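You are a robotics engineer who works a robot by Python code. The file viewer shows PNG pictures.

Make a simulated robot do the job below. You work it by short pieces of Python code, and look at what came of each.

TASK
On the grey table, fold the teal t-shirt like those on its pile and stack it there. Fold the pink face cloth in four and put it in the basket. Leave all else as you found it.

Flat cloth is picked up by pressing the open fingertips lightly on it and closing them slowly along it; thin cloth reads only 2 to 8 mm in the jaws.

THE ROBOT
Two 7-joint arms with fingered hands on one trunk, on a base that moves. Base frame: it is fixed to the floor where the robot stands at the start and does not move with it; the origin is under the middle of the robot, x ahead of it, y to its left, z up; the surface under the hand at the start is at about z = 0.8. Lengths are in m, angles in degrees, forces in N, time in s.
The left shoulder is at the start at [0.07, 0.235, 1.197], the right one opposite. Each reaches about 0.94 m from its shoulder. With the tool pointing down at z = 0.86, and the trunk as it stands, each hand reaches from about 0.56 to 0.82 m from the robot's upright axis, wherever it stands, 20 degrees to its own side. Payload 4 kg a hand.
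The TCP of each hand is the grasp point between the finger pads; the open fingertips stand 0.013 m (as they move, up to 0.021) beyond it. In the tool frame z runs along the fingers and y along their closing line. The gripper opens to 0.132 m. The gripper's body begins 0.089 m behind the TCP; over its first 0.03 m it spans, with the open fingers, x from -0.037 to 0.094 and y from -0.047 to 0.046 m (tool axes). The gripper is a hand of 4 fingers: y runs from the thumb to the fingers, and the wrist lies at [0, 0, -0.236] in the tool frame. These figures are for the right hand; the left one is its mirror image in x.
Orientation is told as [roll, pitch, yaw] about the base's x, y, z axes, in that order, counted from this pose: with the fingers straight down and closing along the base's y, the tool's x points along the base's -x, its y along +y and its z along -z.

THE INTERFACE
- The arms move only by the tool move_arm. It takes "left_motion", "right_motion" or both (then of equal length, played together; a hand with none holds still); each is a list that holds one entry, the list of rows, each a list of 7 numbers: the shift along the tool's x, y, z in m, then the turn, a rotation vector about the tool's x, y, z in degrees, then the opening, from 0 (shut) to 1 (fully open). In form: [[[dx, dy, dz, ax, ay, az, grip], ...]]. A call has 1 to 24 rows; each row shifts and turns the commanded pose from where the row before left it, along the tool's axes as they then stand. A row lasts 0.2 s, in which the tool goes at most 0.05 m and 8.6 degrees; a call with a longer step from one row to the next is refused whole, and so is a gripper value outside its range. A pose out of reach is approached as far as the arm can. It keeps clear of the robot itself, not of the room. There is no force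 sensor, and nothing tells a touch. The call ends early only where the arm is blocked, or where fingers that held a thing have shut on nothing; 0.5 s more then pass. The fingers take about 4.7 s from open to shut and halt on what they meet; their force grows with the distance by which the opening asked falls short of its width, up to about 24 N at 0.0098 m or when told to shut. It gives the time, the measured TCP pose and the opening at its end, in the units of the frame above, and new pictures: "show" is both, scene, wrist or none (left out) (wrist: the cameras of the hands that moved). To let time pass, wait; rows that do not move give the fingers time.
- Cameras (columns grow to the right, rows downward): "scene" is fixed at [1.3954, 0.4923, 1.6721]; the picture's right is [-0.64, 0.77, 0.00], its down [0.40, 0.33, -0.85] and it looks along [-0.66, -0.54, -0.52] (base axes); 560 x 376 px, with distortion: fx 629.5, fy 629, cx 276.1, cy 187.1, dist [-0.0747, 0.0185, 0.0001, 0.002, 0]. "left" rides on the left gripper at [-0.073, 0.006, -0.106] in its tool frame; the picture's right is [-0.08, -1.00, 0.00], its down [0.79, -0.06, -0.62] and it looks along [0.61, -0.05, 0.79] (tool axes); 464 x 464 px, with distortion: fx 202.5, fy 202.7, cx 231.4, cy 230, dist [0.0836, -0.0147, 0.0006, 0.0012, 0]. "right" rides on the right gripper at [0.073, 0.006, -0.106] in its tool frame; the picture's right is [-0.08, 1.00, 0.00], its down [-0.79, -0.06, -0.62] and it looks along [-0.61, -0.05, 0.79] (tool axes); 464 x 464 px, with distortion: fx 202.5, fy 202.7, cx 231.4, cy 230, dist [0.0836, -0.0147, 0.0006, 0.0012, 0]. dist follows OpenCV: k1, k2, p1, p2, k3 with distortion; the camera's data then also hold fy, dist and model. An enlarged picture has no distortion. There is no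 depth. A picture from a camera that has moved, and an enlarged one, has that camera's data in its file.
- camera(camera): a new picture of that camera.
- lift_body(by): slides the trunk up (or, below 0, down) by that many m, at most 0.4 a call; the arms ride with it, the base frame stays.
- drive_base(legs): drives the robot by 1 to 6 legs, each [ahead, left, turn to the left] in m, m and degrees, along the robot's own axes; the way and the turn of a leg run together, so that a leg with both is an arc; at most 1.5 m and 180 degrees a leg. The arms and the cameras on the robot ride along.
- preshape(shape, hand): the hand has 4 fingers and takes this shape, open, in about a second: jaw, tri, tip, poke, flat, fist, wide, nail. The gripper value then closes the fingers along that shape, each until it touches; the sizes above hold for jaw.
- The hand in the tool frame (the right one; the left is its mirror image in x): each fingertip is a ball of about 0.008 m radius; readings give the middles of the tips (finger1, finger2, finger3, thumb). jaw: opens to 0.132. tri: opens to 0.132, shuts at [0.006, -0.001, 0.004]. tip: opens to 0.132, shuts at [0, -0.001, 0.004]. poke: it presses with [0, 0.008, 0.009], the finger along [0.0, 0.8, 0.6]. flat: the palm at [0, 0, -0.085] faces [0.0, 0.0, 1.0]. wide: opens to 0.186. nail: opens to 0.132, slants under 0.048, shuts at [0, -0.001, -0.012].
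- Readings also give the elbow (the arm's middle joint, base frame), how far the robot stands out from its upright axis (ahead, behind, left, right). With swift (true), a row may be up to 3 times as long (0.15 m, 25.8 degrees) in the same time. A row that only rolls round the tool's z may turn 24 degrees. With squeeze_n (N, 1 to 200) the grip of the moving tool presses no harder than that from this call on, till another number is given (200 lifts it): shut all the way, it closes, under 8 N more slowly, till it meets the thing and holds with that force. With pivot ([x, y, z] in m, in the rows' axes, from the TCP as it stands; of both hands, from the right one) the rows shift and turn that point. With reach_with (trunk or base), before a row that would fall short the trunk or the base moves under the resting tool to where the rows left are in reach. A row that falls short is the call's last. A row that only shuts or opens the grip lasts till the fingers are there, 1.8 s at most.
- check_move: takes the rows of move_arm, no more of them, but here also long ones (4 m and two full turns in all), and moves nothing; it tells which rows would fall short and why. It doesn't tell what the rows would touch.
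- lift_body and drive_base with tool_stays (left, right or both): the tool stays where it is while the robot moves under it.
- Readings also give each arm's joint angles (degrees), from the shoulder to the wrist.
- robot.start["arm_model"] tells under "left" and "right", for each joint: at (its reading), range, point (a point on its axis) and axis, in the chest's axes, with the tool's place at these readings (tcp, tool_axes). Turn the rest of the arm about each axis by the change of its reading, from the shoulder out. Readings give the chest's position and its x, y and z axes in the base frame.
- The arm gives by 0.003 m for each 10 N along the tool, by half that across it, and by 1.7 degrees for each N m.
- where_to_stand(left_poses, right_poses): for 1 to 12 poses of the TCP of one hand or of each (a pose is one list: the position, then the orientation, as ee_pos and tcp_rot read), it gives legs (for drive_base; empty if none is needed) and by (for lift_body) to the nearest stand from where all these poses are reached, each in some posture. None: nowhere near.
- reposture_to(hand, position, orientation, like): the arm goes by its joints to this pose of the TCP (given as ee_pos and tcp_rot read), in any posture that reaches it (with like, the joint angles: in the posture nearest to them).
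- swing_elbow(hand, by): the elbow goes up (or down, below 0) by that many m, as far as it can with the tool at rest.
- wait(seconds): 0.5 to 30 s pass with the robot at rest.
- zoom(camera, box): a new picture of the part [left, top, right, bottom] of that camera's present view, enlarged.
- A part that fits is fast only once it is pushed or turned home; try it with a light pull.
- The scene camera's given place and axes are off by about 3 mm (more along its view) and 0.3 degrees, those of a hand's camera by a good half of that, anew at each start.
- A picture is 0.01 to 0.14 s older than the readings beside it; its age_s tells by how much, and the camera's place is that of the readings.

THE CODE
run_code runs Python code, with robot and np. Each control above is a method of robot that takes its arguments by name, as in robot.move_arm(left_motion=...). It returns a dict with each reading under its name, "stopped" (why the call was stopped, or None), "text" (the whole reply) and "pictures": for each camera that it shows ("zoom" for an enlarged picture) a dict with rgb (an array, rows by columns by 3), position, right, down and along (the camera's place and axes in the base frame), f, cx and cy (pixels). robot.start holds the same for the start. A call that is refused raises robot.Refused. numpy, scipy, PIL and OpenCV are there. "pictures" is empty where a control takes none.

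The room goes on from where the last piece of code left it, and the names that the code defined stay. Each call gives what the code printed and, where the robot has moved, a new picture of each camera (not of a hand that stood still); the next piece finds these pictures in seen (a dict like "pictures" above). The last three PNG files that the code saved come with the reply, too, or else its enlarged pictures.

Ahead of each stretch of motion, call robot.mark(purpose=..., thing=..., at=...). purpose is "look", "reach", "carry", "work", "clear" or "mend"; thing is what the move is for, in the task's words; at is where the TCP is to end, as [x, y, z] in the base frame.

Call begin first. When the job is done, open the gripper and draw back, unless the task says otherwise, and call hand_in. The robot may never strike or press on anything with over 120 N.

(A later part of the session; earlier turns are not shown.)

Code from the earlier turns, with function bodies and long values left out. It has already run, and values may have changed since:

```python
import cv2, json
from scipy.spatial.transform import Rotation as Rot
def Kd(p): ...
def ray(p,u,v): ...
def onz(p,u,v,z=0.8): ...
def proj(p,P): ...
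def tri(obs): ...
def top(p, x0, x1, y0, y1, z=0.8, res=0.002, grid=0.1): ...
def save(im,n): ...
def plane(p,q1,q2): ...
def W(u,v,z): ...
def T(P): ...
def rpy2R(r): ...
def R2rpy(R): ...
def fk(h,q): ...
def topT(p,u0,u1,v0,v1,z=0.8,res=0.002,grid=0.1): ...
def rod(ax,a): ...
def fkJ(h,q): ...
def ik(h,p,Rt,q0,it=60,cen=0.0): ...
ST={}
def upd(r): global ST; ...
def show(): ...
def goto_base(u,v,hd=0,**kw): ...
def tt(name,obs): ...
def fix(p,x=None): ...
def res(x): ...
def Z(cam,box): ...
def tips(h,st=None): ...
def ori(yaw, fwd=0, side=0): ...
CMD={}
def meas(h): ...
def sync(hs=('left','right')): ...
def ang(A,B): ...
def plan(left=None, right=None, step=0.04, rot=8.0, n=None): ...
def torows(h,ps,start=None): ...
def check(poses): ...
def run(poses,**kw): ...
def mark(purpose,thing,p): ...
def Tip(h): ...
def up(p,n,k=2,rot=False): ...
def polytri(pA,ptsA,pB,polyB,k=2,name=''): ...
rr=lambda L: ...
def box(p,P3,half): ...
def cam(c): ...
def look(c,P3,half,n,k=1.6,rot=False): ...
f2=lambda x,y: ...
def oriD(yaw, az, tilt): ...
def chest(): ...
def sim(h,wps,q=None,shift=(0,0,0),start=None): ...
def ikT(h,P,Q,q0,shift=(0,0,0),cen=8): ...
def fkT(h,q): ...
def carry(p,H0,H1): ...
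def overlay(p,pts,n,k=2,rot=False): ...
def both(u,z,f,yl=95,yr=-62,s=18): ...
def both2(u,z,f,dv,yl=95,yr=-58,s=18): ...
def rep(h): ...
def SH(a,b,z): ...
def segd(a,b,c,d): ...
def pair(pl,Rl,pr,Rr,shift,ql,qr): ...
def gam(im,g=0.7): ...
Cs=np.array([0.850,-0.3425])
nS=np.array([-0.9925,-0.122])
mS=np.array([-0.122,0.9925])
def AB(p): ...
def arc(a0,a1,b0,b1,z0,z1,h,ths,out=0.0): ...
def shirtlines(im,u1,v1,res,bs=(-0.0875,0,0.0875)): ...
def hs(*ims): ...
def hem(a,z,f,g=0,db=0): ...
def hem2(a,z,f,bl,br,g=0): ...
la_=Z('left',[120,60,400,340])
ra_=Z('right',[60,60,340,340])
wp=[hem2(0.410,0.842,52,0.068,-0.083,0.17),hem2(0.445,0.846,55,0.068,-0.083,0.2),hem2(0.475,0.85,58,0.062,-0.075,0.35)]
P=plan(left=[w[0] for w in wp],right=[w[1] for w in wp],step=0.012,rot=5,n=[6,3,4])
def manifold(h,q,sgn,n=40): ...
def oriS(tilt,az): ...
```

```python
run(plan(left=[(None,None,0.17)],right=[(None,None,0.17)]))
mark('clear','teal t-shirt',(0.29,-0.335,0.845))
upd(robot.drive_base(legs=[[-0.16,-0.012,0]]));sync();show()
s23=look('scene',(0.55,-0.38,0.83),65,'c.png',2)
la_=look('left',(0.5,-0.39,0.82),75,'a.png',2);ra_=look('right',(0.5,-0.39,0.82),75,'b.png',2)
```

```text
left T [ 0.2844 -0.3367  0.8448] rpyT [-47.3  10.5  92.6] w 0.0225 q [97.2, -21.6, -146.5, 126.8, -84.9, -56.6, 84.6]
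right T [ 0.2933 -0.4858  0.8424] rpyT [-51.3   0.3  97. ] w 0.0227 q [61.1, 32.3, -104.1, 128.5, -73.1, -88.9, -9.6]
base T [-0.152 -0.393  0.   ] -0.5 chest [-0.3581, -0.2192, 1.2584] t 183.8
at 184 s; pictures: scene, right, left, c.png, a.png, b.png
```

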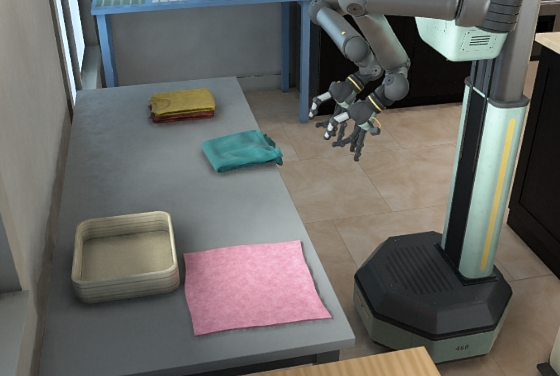

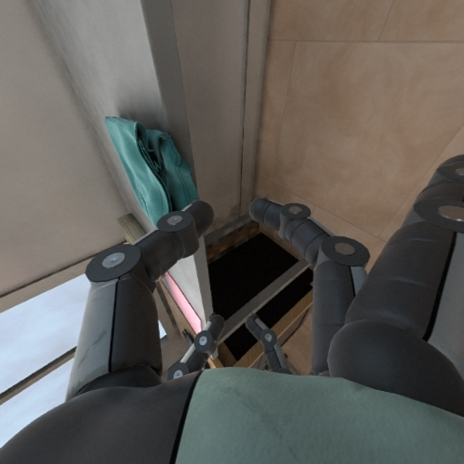

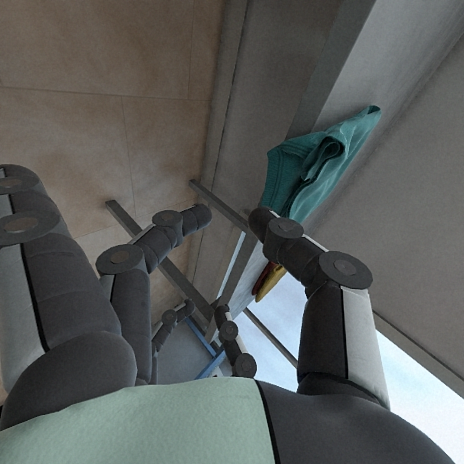

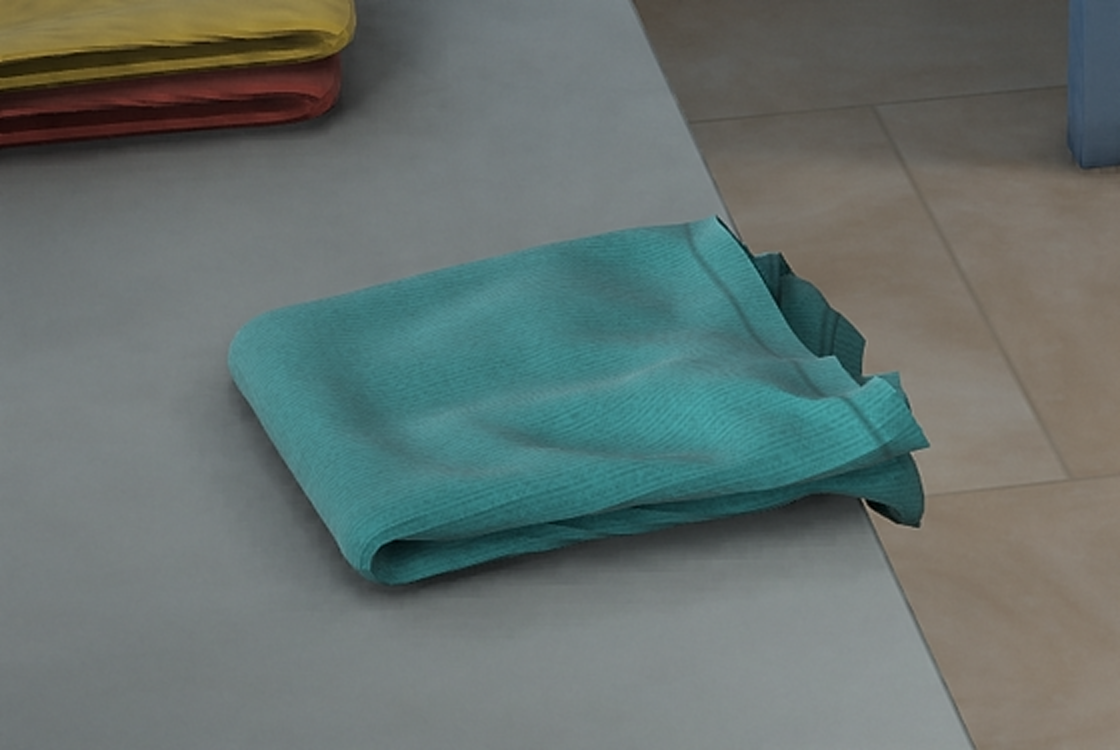

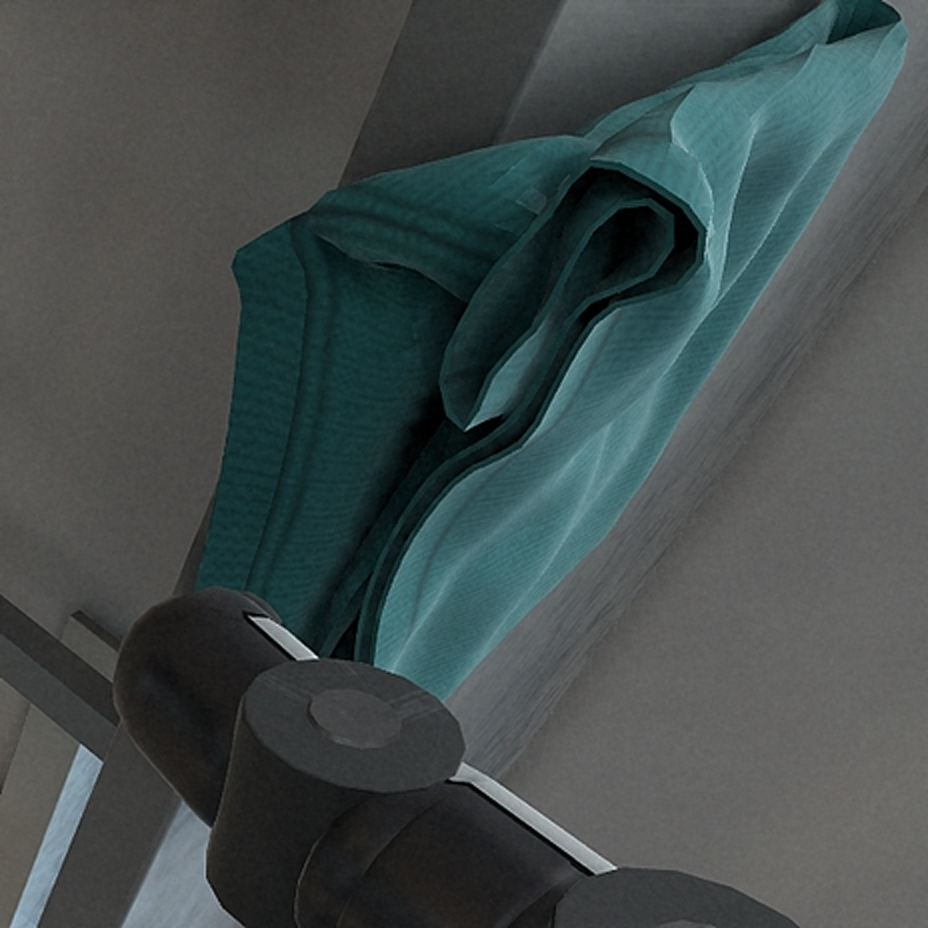

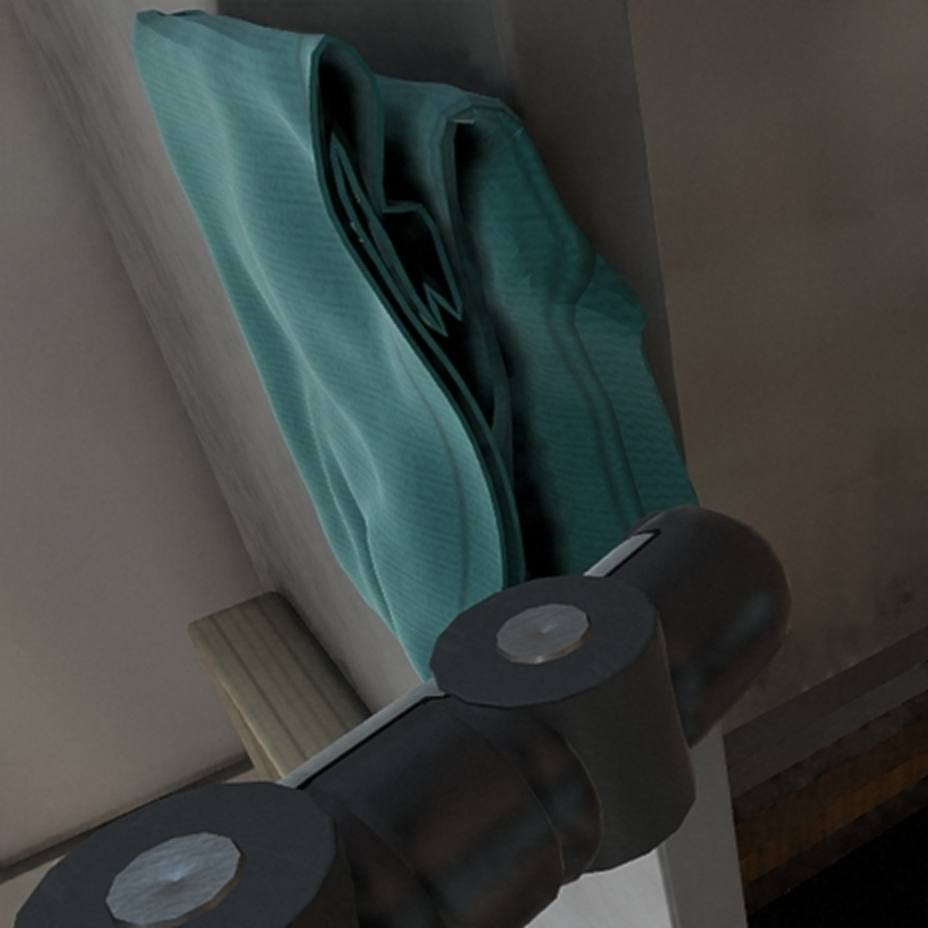

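```python
for nm,o in (('hem L top',[(s23,900/2,373/2),(la_,705/2,232/2)]),('hem L low',[(s23,929/2,447/2),(la_,595/2,160/2)]),('neck L',[(s23,920/2,526/2),(la_,232/2,262/2)]),('hem mid',[(s23,833/2,356/2),(la_,525/2,440/2)]),
             ('hem R top',[(s23,718/2,217/2),(ra_,322/2,38/2)]),('sh R',[(s23,780/2,253/2),(ra_,455/2,120/2)]),('neck R',[(s23,865/2,340/2),(ra_,645/2,325/2)]),('fold L',[(s23,375/2,565/2),(la_,903/2,28/2)]),('fold R',[(s23,235/2,340/2),(ra_,137/2,18/2)])):
    print('    ab',AB(tt(nm,o)).round(3))
polytri(s23,[(795,277),(820,295),(838,315)],ra_,[(455,120),(500,105),(530,150),(565,220),(600,255),(645,325)],name='R shoulder seam')
print('leg',T(onz(cam('left'),107,203,0)),T(onz(cam('left'),191,182,0)))
```

```text
hem L top [ 0.4448 -0.3132  0.8508] [0.0026, 0.0026]
    ab [0.399 0.078]
hem L low [ 0.4367 -0.3076  0.828 ] [0.0004, 0.0004]
    ab [0.406 0.085]
neck L [ 0.4301 -0.3503  0.774 ] [0.0005, 0.0005]
    ab [0.418 0.043]
hem mid [ 0.4578 -0.3625  0.8371] [0.0, 0.0]
    ab [0.392 0.028]
hem R top [ 0.4725 -0.4971  0.8299] [0.0007, 0.0007]
    ab [ 0.394 -0.107]
sh R [ 0.4515 -0.4862  0.8176] [0.0002, 0.0002]
    ab [ 0.413 -0.094]
neck R [ 0.4281 -0.4494  0.7976] [0.0004, 0.0004]
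    ab [ 0.432 -0.055]
fold L [ 0.6288 -0.2898  0.8219] [0.0055, 0.0055]
    ab [0.213 0.079]
fold R [ 0.6555 -0.4587  0.8224] [0.0036, 0.0036]
    ab [ 0.207 -0.092]
R shoulder seam (795, 277) [ 0.4465 -0.4833  0.8084] 0.0001
R shoulder seam (820, 295) [ 0.4397 -0.4709  0.8063] 0.0001
R shoulder seam (838, 315) [ 0.435  -0.4626  0.8018] 0.0001
leg [ 0.4977499  -0.99226048  0.        ] [ 1.0151118  -1.00532728  0.        ]
at 184 s; pictures: none, as the robot has not moved
```

```python
m3=np.r_[mS,0]
def oriH(tilt,lean,yaw=97):
    mm=Rot.from_euler('z',yaw-97,degrees=True).apply(m3)
    R=ori(yaw);nn=np.cross(mm,[0,0,1.])
    return rod(mm/np.linalg.norm(mm),np.radians(-tilt))@rod(nn/np.linalg.norm(nn),np.radians(lean))@R
print(oriH(50,-18)[:,2],oriH(50,-18)[:,1],oriH(50,18)[:,2])
def byfinger(pf,R,w): return np.array(pf)-R@np.array([0,w/2+0.0075,0.005])
def onb(u,b_,z):
    a=(Cs[0]+b_*mS[0]-u)/-nS[0];return SH(a,b_,z)
RLs,RRs=oriH(52,-18),oriH(52,18);bl,br=0.057,-0.074
Lf=[((0.40,0.756),0.118),((0.444,0.757),0.118),((0.446,0.815),0.058),((0.457,0.818),0.05)]
Rf=[((0.40,0.776),0.10),((0.445,0.778),0.10),((0.448,0.815),0.056),((0.475,0.817),0.046)]
WL=[(byfinger(onb(f[0],bl,f[1]),RLs,w),RLs,w/0.132) for f,w in Lf];WR=[(byfinger(onb(f[0],br,f[1]),RRs,w),RRs,w/0.132) for f,w in Rf]
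for (p,R,g) in WL+WR: print(p.round(3),'thumb',(p+R@np.array([0,-(g*0.066+0.01),0.004])).round(3),'idle',(p+R@np.array([0,0.1,-0.01])).round(3))
P=plan(left=WL[:2],right=WR[:2],step=[0.008,0.012]);check(P)
P2=plan(left=WL,right=WR,step=0.02);check(P2)
sim('left',[w[:2] for w in WL]);sim('right',[w[:2] for w in WR])
```

```text
[ 0.76081023 -0.21782258 -0.61132734] [-0.63796967 -0.0782908  -0.76607131] [ 0.68540783  0.39559448 -0.61132734]
[ 0.437 -0.334  0.811] thumb [ 0.482 -0.33   0.863] idle [ 0.368 -0.34   0.738]
[ 0.481 -0.329  0.812] thumb [ 0.526 -0.325  0.864] idle [ 0.412 -0.334  0.739]
[ 0.464 -0.331  0.847] thumb [ 0.491 -0.329  0.875] idle [ 0.395 -0.336  0.774]
[ 0.473 -0.33   0.847] thumb [ 0.497 -0.328  0.872] idle [ 0.404 -0.335  0.774]
[ 0.432 -0.47   0.824] thumb [ 0.471 -0.464  0.869] idle [ 0.363 -0.482  0.751]
[ 0.477 -0.465  0.826] thumb [ 0.516 -0.458  0.871] idle [ 0.408 -0.476  0.753]
[ 0.466 -0.466  0.846] thumb [ 0.492 -0.461  0.874] idle [ 0.398 -0.477  0.773]
[ 0.49  -0.463  0.844] thumb [ 0.513 -0.459  0.868] idle [ 0.422 -0.474  0.771]
24 rows: right hand would fall short: row 6, 7, 8 (row 6: joint 3 at its end (1 is at the shoulder); short by 0.006 m and 1.0 degrees; another posture of the arm reaches the last pose; with reach_with the robot looks for a place from which the rows are in reach)
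left fingertips at the last pose, as now bent (base frame): [[0.134, -0.5, 0.735], [0.169, -0.553, 0.795], [0.1, -0.531, 0.743], [0.189, -0.565, 0.827]]
right fingertips at the last pose, as now bent (base frame): [[0.019, -0.648, 0.748], [0.083, -0.655, 0.808], [0.032, -0.605, 0.757], [0.102, -0.667, 0.841]]
15 rows: right hand would fall short: row 2, 3, 4, 5, 6, 7, 8 (row 2: joint 3 at its end (1 is at the shoulder); short by 0.004 m and 1.0 degrees; another posture of the arm reaches the last pose; with reach_with the robot looks for a place from which the rows are in reach)
left fingertips at the last pose, as now bent (base frame): [[0.127, -0.496, 0.769], [0.162, -0.549, 0.829], [0.093, -0.527, 0.777], [0.182, -0.561, 0.861]]
right fingertips at the last pose, as now bent (base frame): [[0.03, -0.654, 0.765], [0.095, -0.662, 0.826], [0.044, -0.612, 0.775], [0.114, -0.674, 0.859]]
left [ 0.44 -0.33  0.81] [  86.   23. -139.  107.    5.  -59.  -45.] err 0.0 0.0 elbow [ 0.25 -0.04  1.21]
left [ 0.48 -0.33  0.81] [  75.   32. -121.  100.    3.  -52.  -62.] err 0.0 0.0 elbow [0.22 0.   1.16]
left [ 0.46 -0.33  0.85] [  69.   38. -109.  108.   -1.  -56.  -70.] err 0.0 0.0 elbow [0.19 0.03 1.14]
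left [ 0.47 -0.33  0.85] [  63.   39. -101.  106.   -1.  -55.  -75.] err 0.0 0.0 elbow [0.18 0.04 1.12]
right [ 0.43 -0.47  0.82] [  70.   44. -117.  109.    9.  -38.  -83.] err 0.004 0.0 elbow [ 0.16 -0.85  1.15]
right [ 0.48 -0.46  0.83] [  64.   43. -104.  102.    0.  -34.  -84.] err 0.0 0.0 elbow [ 0.16 -0.84  1.13]
right [ 0.47 -0.47  0.85] [ 60.  46. -96. 106.  -4. -36. -86.] err 0.0 0.0 elbow [ 0.15 -0.85  1.12]
right [ 0.49 -0.46  0.84] [ 58.  43. -91. 102.  -7. -34. -88.] err 0.0 0.0 elbow [ 0.15 -0.84  1.11]
at 184 s; pictures: scene
```

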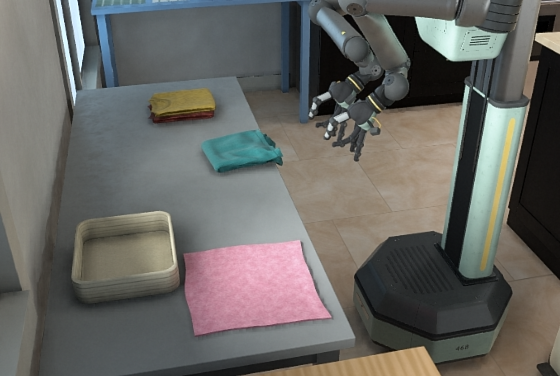

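```python
pl0,pr0=CMD['left'][0],CMD['right'][0]
for t1,l1,u1 in((50,7,0.36),(44,8,0.36),(40,14,0.35)):
    print('---',t1,l1)
    P=plan(left=[((u1-0.005,-0.335,0.83),oriH(t1,-max(l1,10)),0.9)]+WL[:2],right=[((u1,-0.48,0.835),oriH(t1,l1),0.76)]+WR[:2],step=[0.009,0.011,0.012]);check(P)
```

```text
--- 50 7
21 rows: every row is in reach
left fingertips at the last pose, as now bent (base frame): [[0.134, -0.5, 0.735], [0.168, -0.553, 0.795], [0.1, -0.531, 0.743], [0.189, -0.565, 0.827]]
right fingertips at the last pose, as now bent (base frame): [[0.018, -0.648, 0.748], [0.083, -0.655, 0.808], [0.032, -0.605, 0.757], [0.102, -0.667, 0.841]]
--- 44 8
21 rows: every row is in reach
left fingertips at the last pose, as now bent (base frame): [[0.134, -0.5, 0.735], [0.169, -0.553, 0.795], [0.1, -0.531, 0.743], [0.189, -0.565, 0.827]]
right fingertips at the last pose, as now bent (base frame): [[0.018, -0.648, 0.748], [0.083, -0.655, 0.808], [0.032, -0.605, 0.757], [0.102, -0.667, 0.841]]
--- 40 14
20 rows: every row is in reach
left fingertips at the last pose, as now bent (base frame): [[0.133, -0.501, 0.735], [0.168, -0.553, 0.795], [0.099, -0.531, 0.743], [0.188, -0.565, 0.827]]
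right fingertips at the last pose, as now bent (base frame): [[0.019, -0.648, 0.748], [0.083, -0.655, 0.808], [0.032, -0.605, 0.757], [0.103, -0.667, 0.841]]
at 184 s; pictures: scene
```

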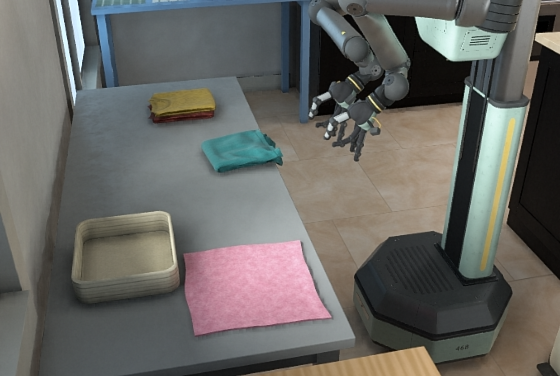

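```python
Lf=[((0.40,0.756),0.128),((0.444,0.757),0.128),((0.446,0.815),0.06),((0.457,0.818),0.05)]
Rf=[((0.40,0.776),0.105),((0.445,0.778),0.105),((0.448,0.815),0.056),((0.475,0.817),0.046)]
WL=[(byfinger(onb(f[0],bl,f[1]),RLs,w),RLs,w/0.132) for f,w in Lf];WR=[(byfinger(onb(f[0],br,f[1]),RRs,w),RRs,w/0.132) for f,w in Rf]
P=plan(left=[((0.36,-0.335,0.83),oriH(50,-10),0.97)]+WL[:2],right=[((0.365,-0.48,0.835),oriH(50,7),0.8)]+WR[:2],step=[0.0053,0.016,0.012]);check(P)
mark('reach','teal t-shirt',WL[1][0]);run(P);show();print(Tip('left').round(3),Tip('right').round(3))
s24=look('scene',(0.48,-0.38,0.82),50,'c.png',2)
up(Z('left',[90,70,410,390]),'a.png',2);up(Z('right',[60,70,380,390]),'b.png',2)
```

```text
25 rows: every row is in reach
left fingertips at the last pose, as now bent (base frame): [[0.136, -0.502, 0.739], [0.171, -0.554, 0.799], [0.102, -0.532, 0.747], [0.191, -0.566, 0.831]]
right fingertips at the last pose, as now bent (base frame): [[0.02, -0.648, 0.75], [0.084, -0.656, 0.81], [0.033, -0.605, 0.759], [0.104, -0.668, 0.843]]
left T [ 0.4845 -0.3283  0.8163] rpyT [-53.3  10.8  82.9] w 0.1285 q [89.2, 22.0, -139.5, 101.4, 0.0, -52.5, -39.4]
right T [ 0.4788 -0.4648  0.8274] rpyT [-53.2 -10.9 111.5] w 0.1047 q [84.7, 34.7, -132.4, 102.5, 9.2, -35.5, -66.9]
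base T [-0.152 -0.393  0.   ] -0.5 chest [-0.3568, -0.2196, 1.2579] t 190.5
[[ 0.415 -0.311  0.738]
 [ 0.444 -0.335  0.756]
 [ 0.409 -0.355  0.747]
 [ 0.533 -0.324  0.872]] [[ 0.416 -0.499  0.749]
 [ 0.445 -0.467  0.778]
 [ 0.4   -0.456  0.759]
 [ 0.52  -0.458  0.874]]
at 191 s; pictures: scene, right, left, c.png, a.png, b.png
```

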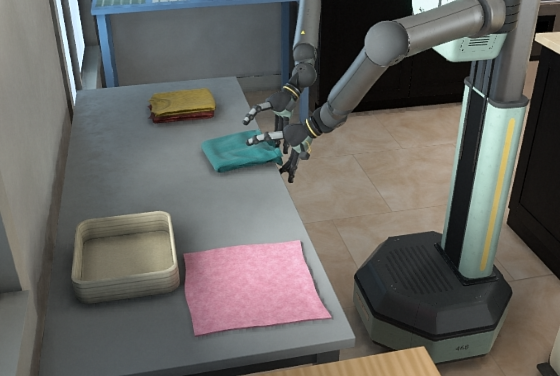

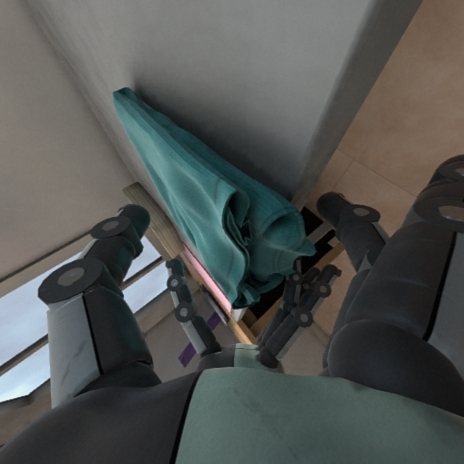

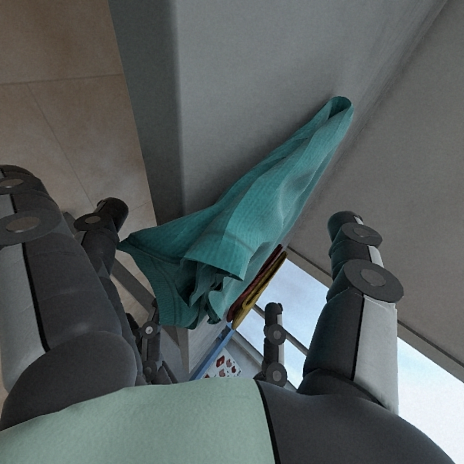

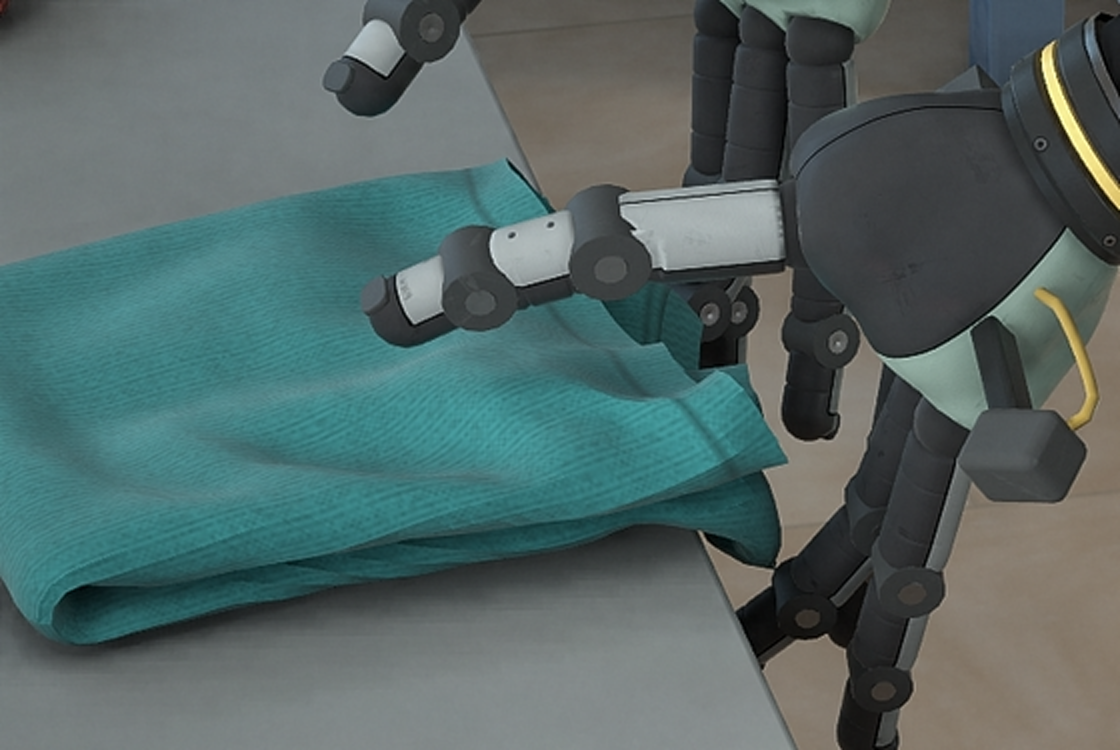

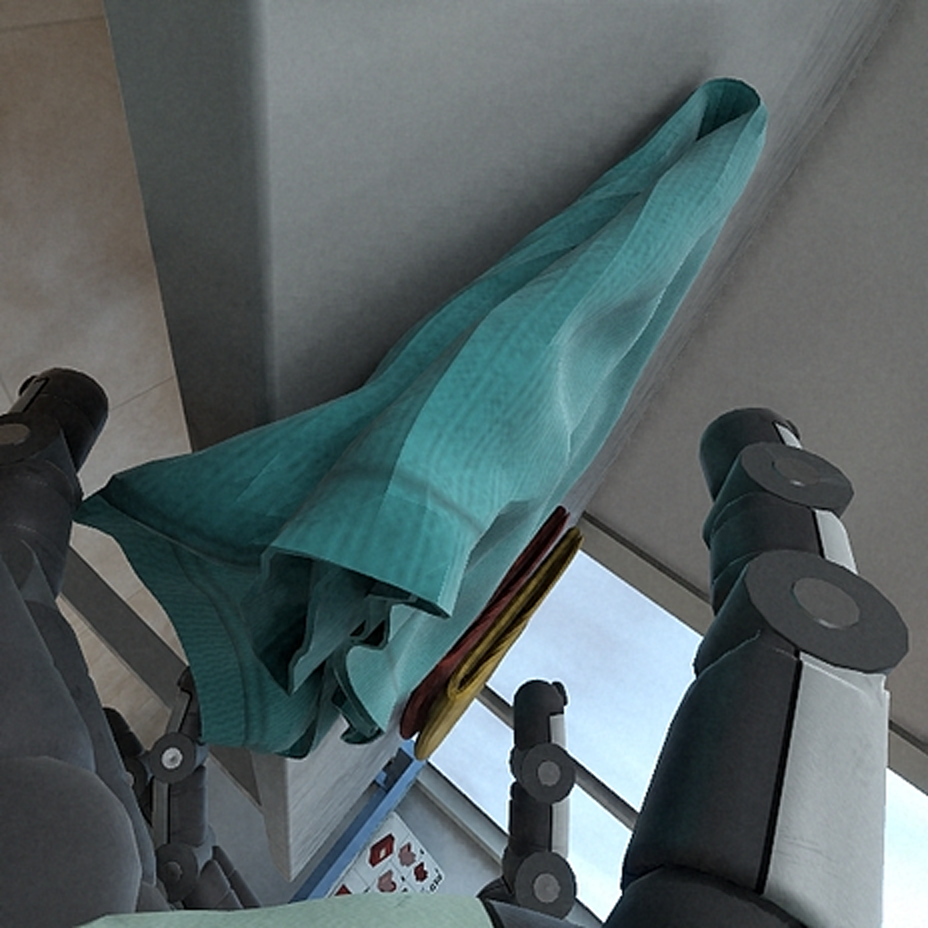

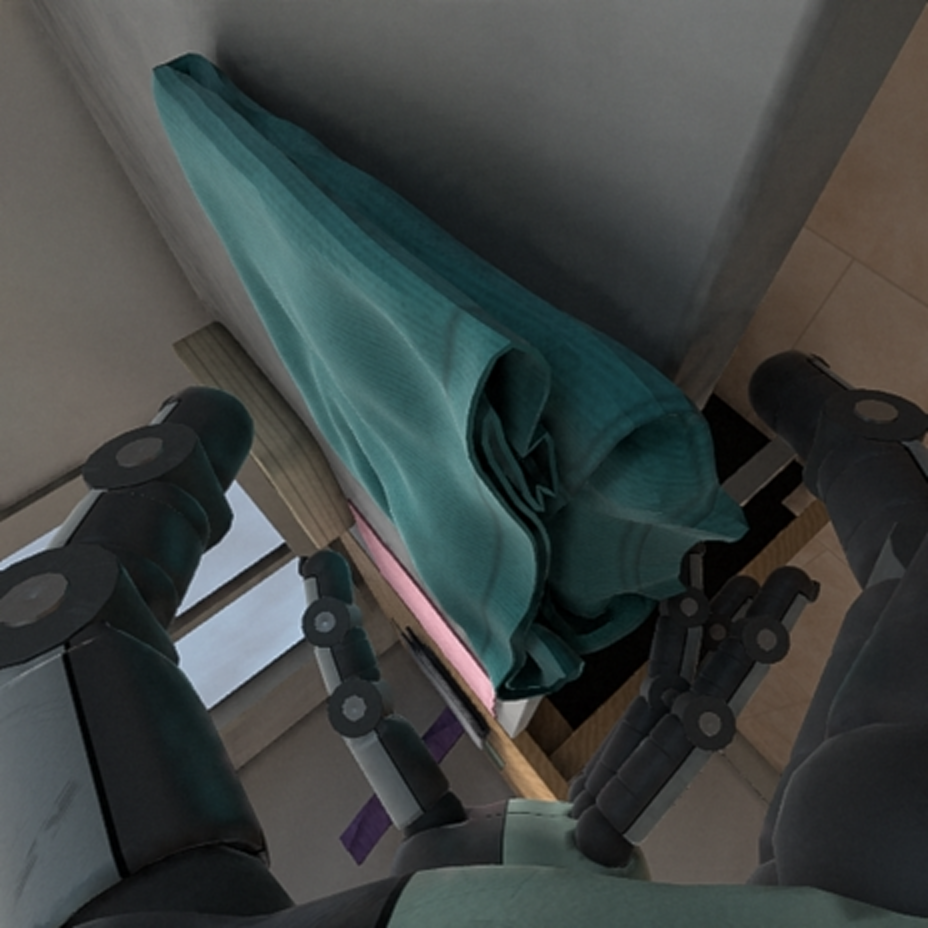

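```python
bl=0.048
Lf=[((0.444,0.762),0.122),((0.446,0.816),0.06),((0.462,0.818),0.05)]
Rf=[((0.445,0.780),0.102),((0.447,0.816),0.056),((0.475,0.817),0.046)]
WL=[(byfinger(onb(f[0],bl,f[1]),RLs,w),RLs,w/0.132) for f,w in Lf];WR=[(byfinger(onb(f[0],br,f[1]),RRs,w),RRs,w/0.132) for f,w in Rf]
run(plan(left=WL[:2],right=WR[:2],n=[2,12]));print(Tip('left').round(3),Tip('right').round(3))
assert Tip('left')[1,2]>0.811 and Tip('right')[1,2]>0.811
run(plan(left=WL[2:],right=WR[2:],n=4));rep('left');rep('right');print(Tip('left').round(3),Tip('right').round(3))
s24=look('scene',(0.48,-0.38,0.82),50,'c.png',2)
up(Z('left',[110,90,370,350]),'a.png',2);up(Z('right',[100,90,360,350]),'b.png',2)
```

```text
[[ 0.4   -0.322  0.771]
 [ 0.448 -0.343  0.819]
 [ 0.395 -0.367  0.782]
 [ 0.495 -0.337  0.881]] [[ 0.407 -0.499  0.77 ]
 [ 0.452 -0.468  0.821]
 [ 0.39  -0.457  0.778]
 [ 0.492 -0.463  0.875]]
left cmd [ 0.478  -0.3383  0.8465] meas [ 0.4789 -0.3378  0.8463] w 0.0505 [[-0.0222, 0.0983, -0.0086], [0.0004, 0.0323, 0.0046], [0.023, 0.1022, -0.0118], [0.0004, -0.0351, 0.0035]] 195.2
right cmd [ 0.4901 -0.4629  0.844 ] meas [ 0.4912 -0.4631  0.8439] w 0.0455 [[0.0224, 0.102, -0.0117], [-0.0008, 0.0309, 0.005], [-0.0221, 0.1006, -0.0111], [-0.0001, -0.0328, 0.0036]] 195.2
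[[ 0.415 -0.322  0.77 ]
 [ 0.463 -0.342  0.818]
 [ 0.404 -0.365  0.777]
 [ 0.503 -0.336  0.872]] [[ 0.428 -0.496  0.766]
 [ 0.475 -0.463  0.817]
 [ 0.414 -0.455  0.776]
 [ 0.514 -0.459  0.868]]
at 195 s; pictures: scene, right, left, c.png, a.png, b.png
```

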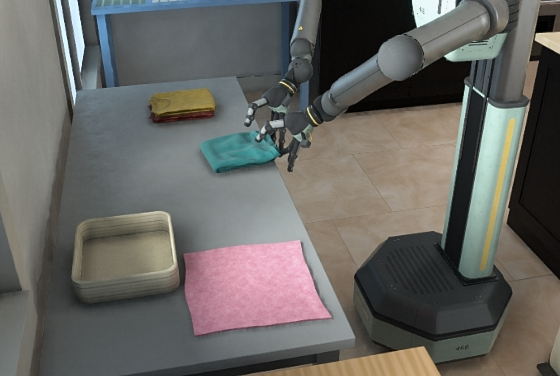

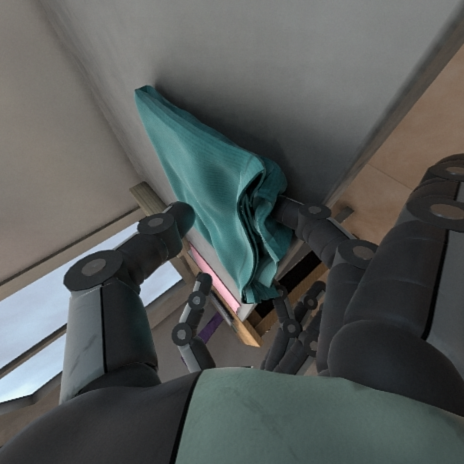

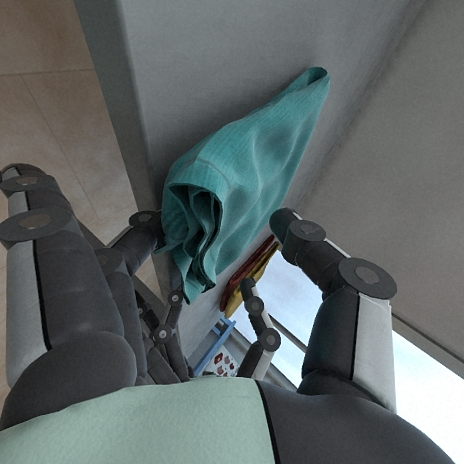

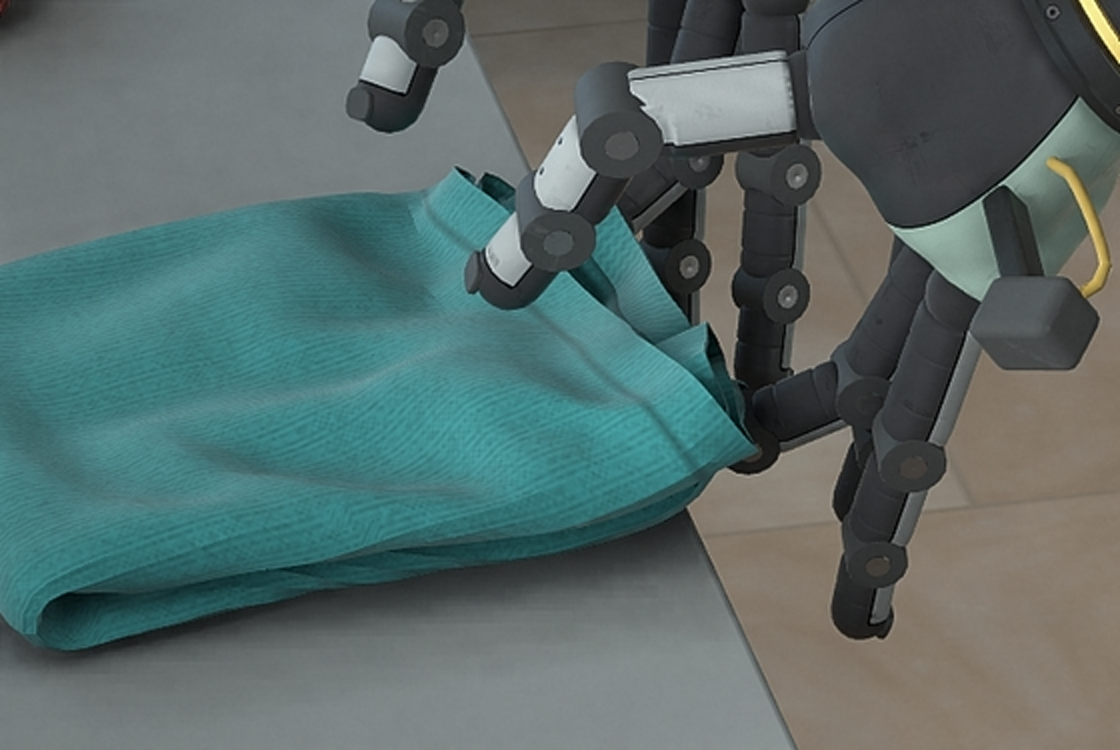

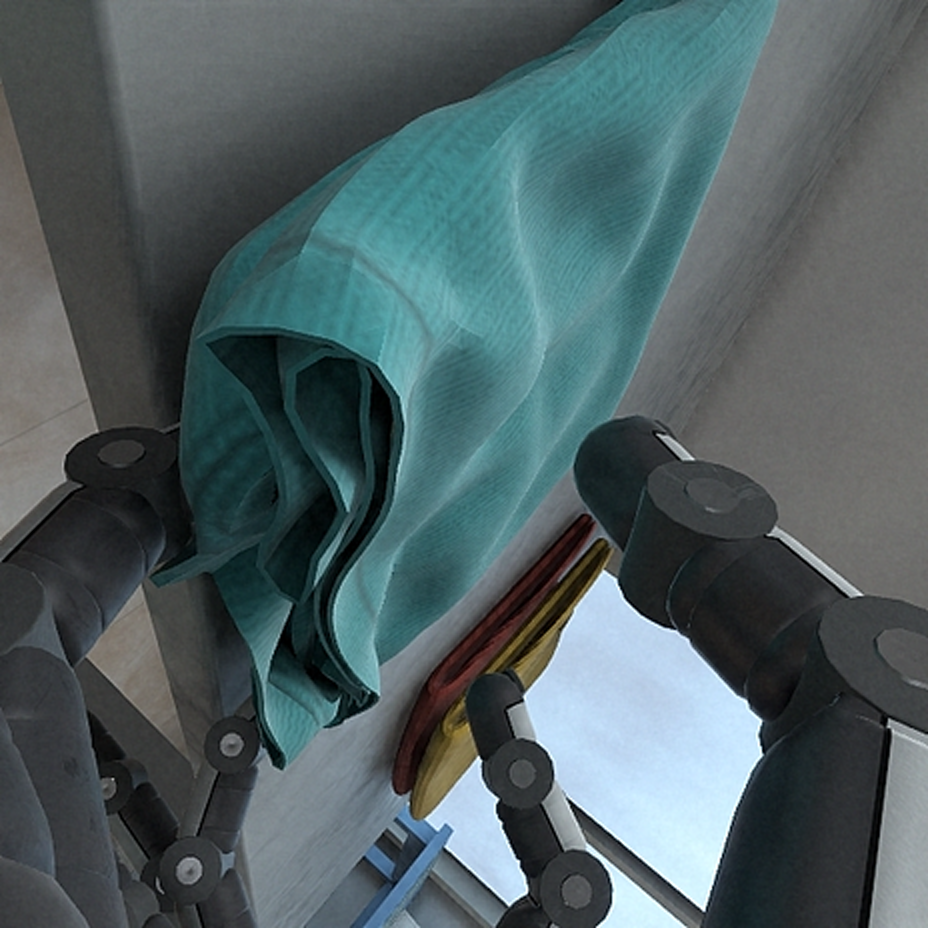

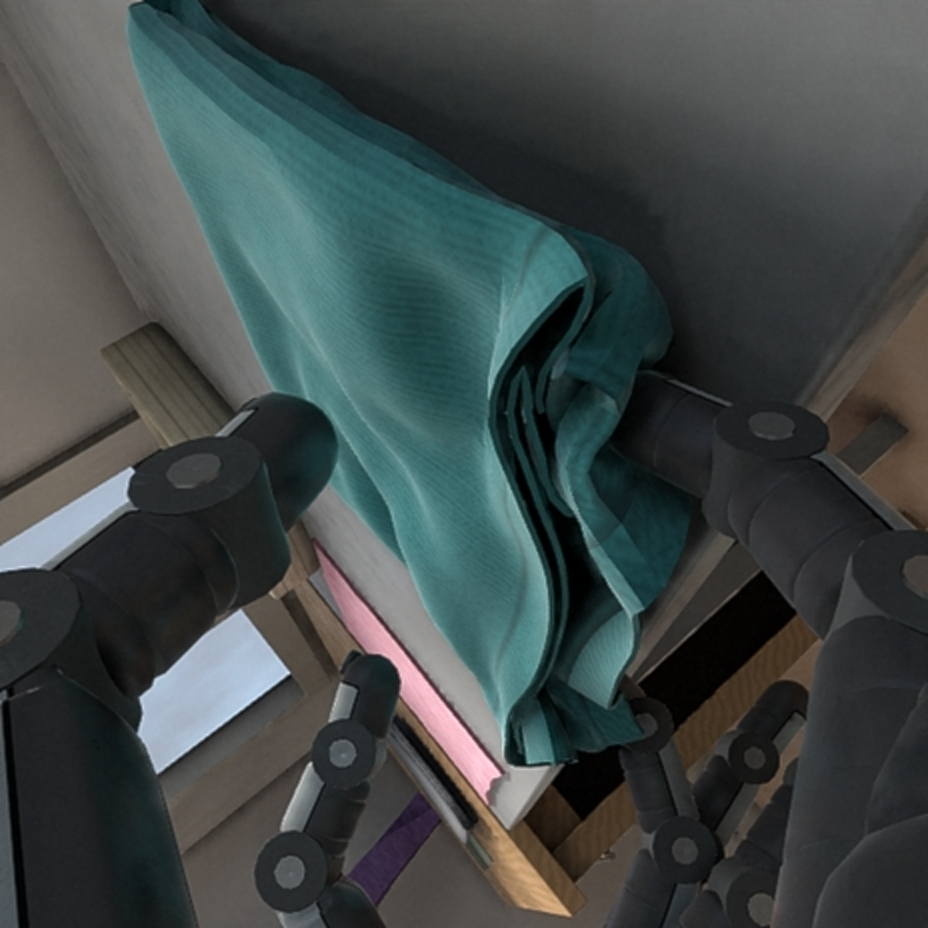

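```python
la_=Z('left',[110,90,370,350]);ra_=Z('right',[100,90,360,350])
def intool(h,Pp): p,R=meas(h);return (R.T@(np.array(Pp)-p)).round(4)
print(intool('right',tt('hemR corner',[(s24,459/2,167/2),(ra_,585/2,282/2)])))
print(intool('right',tt('shR corner',[(s24,488/2,174/2),(ra_,672/2,335/2)])))
print(intool('right',tt('neckR',[(s24,620/2,212/2),(ra_,641/2,612/2)])))
print(intool('left',tt('hemL corner',[(s24,756/2,455/2),(la_,205/2,340/2)])))
polytri(s24,[(480,187),(510,215),(600,300),(660,347),(720,395)],ra_,[(585,282),(540,320),(500,375),(492,420),(510,490),(545,570),(550,640),(510,720),(505,755)],name='hem edge')
```

```text
hemR corner [ 0.4864 -0.4977  0.8284] [0.0, 0.0]
[ 0.0329  0.0178 -0.008 ]
shR corner [ 0.4758 -0.4966  0.8251] [0.0027, 0.0027]
[ 0.0286  0.0268 -0.0131]
neckR [ 0.453  -0.446   0.8351] [0.0016, 0.0016]
[-0.0277  0.029  -0.0149]
hemL corner [ 0.4449 -0.3059  0.8313] [0.0005, 0.0005]
[-0.0298  0.0303 -0.0244]
hem edge (480, 187) [ 0.4874 -0.4603  0.8399] 0.0
hem edge (510, 215) [ 0.4823 -0.4447  0.8383] 0.0003
hem edge (600, 300) [ 0.469  -0.3881  0.8386] 0.0002
hem edge (660, 347) [ 0.4642 -0.3339  0.851 ] 0.0001
hem edge (720, 395) [ 0.46   -0.3049  0.8501] 0.0053
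at 195 s; pictures: 353_zoom.png, 354_zoom.png
```

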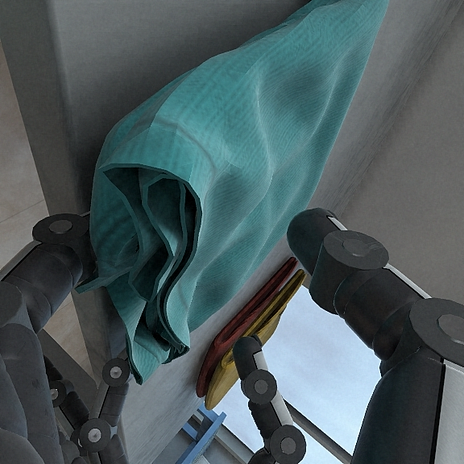

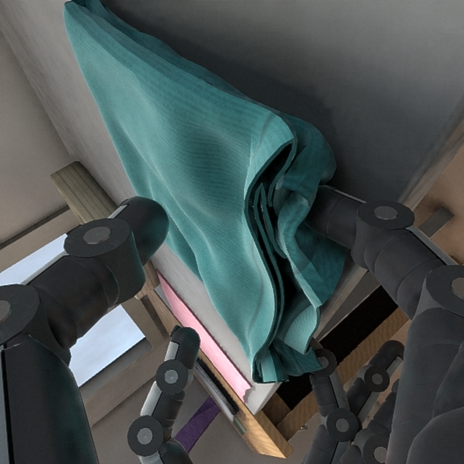

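```python
mark('carry','teal t-shirt',(0.481,-0.338,0.831))
run(plan(left=[((0.482,-0.338,0.831),oriH(46,-18),0.0)],right=[((0.500,-0.463,0.829),oriH(46,18),0.0)],n=9),squeeze_n=20)
run(plan(left=[(None,None,0.0)],right=[(None,None,0.0)]));rep('left');rep('right')
run(plan(left=[((0.470,-0.3395,0.842),None,0),((0.482,-0.338,0.89),oriH(42,-17),0)],right=[((0.488,-0.4645,0.84),None,0),((0.500,-0.463,0.89),oriH(42,17),0)],step=[0.008,0.016]));rep('left');rep('right')
s24=look('scene',(0.53,-0.38,0.85),55,'c.png',2)
up(Z('left',[110,90,370,350]),'a.png',2);up(Z('right',[100,90,360,350]),'b.png',2)
```

```text
left cmd [ 0.482 -0.338  0.831] meas [ 0.4823 -0.3375  0.8314] w 0.0 [[-0.0231, 0.0901, -0.0019], [-0.0001, 0.0081, 0.0056], [0.0229, 0.0876, -0.0015], [-0.0005, -0.0113, 0.0056]] 198.4
right cmd [ 0.5   -0.463  0.829] meas [ 0.5007 -0.4637  0.8293] w 0.0 [[0.0238, 0.09, -0.0024], [-0.0005, 0.009, 0.0069], [-0.0227, 0.0882, -0.001], [-0.0002, -0.0114, 0.0048]] 198.4
left cmd [ 0.482 -0.338  0.89 ] meas [ 0.4821 -0.338   0.8901] w 0.0 [[-0.0224, 0.0781, 0.0042], [-0.0001, 0.0081, 0.0056], [0.0231, 0.077, 0.0038], [-0.0005, -0.0113, 0.0056]] 200.3
right cmd [ 0.5   -0.463  0.89 ] meas [ 0.5015 -0.4631  0.8899] w 0.0 [[0.0228, 0.0838, 0.0018], [-0.0005, 0.009, 0.0069], [-0.0236, 0.0783, 0.0026], [0.0005, -0.0098, 0.0052]] 200.3
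at 200 s; pictures: scene, right, left, c.png, a.png, b.png
```

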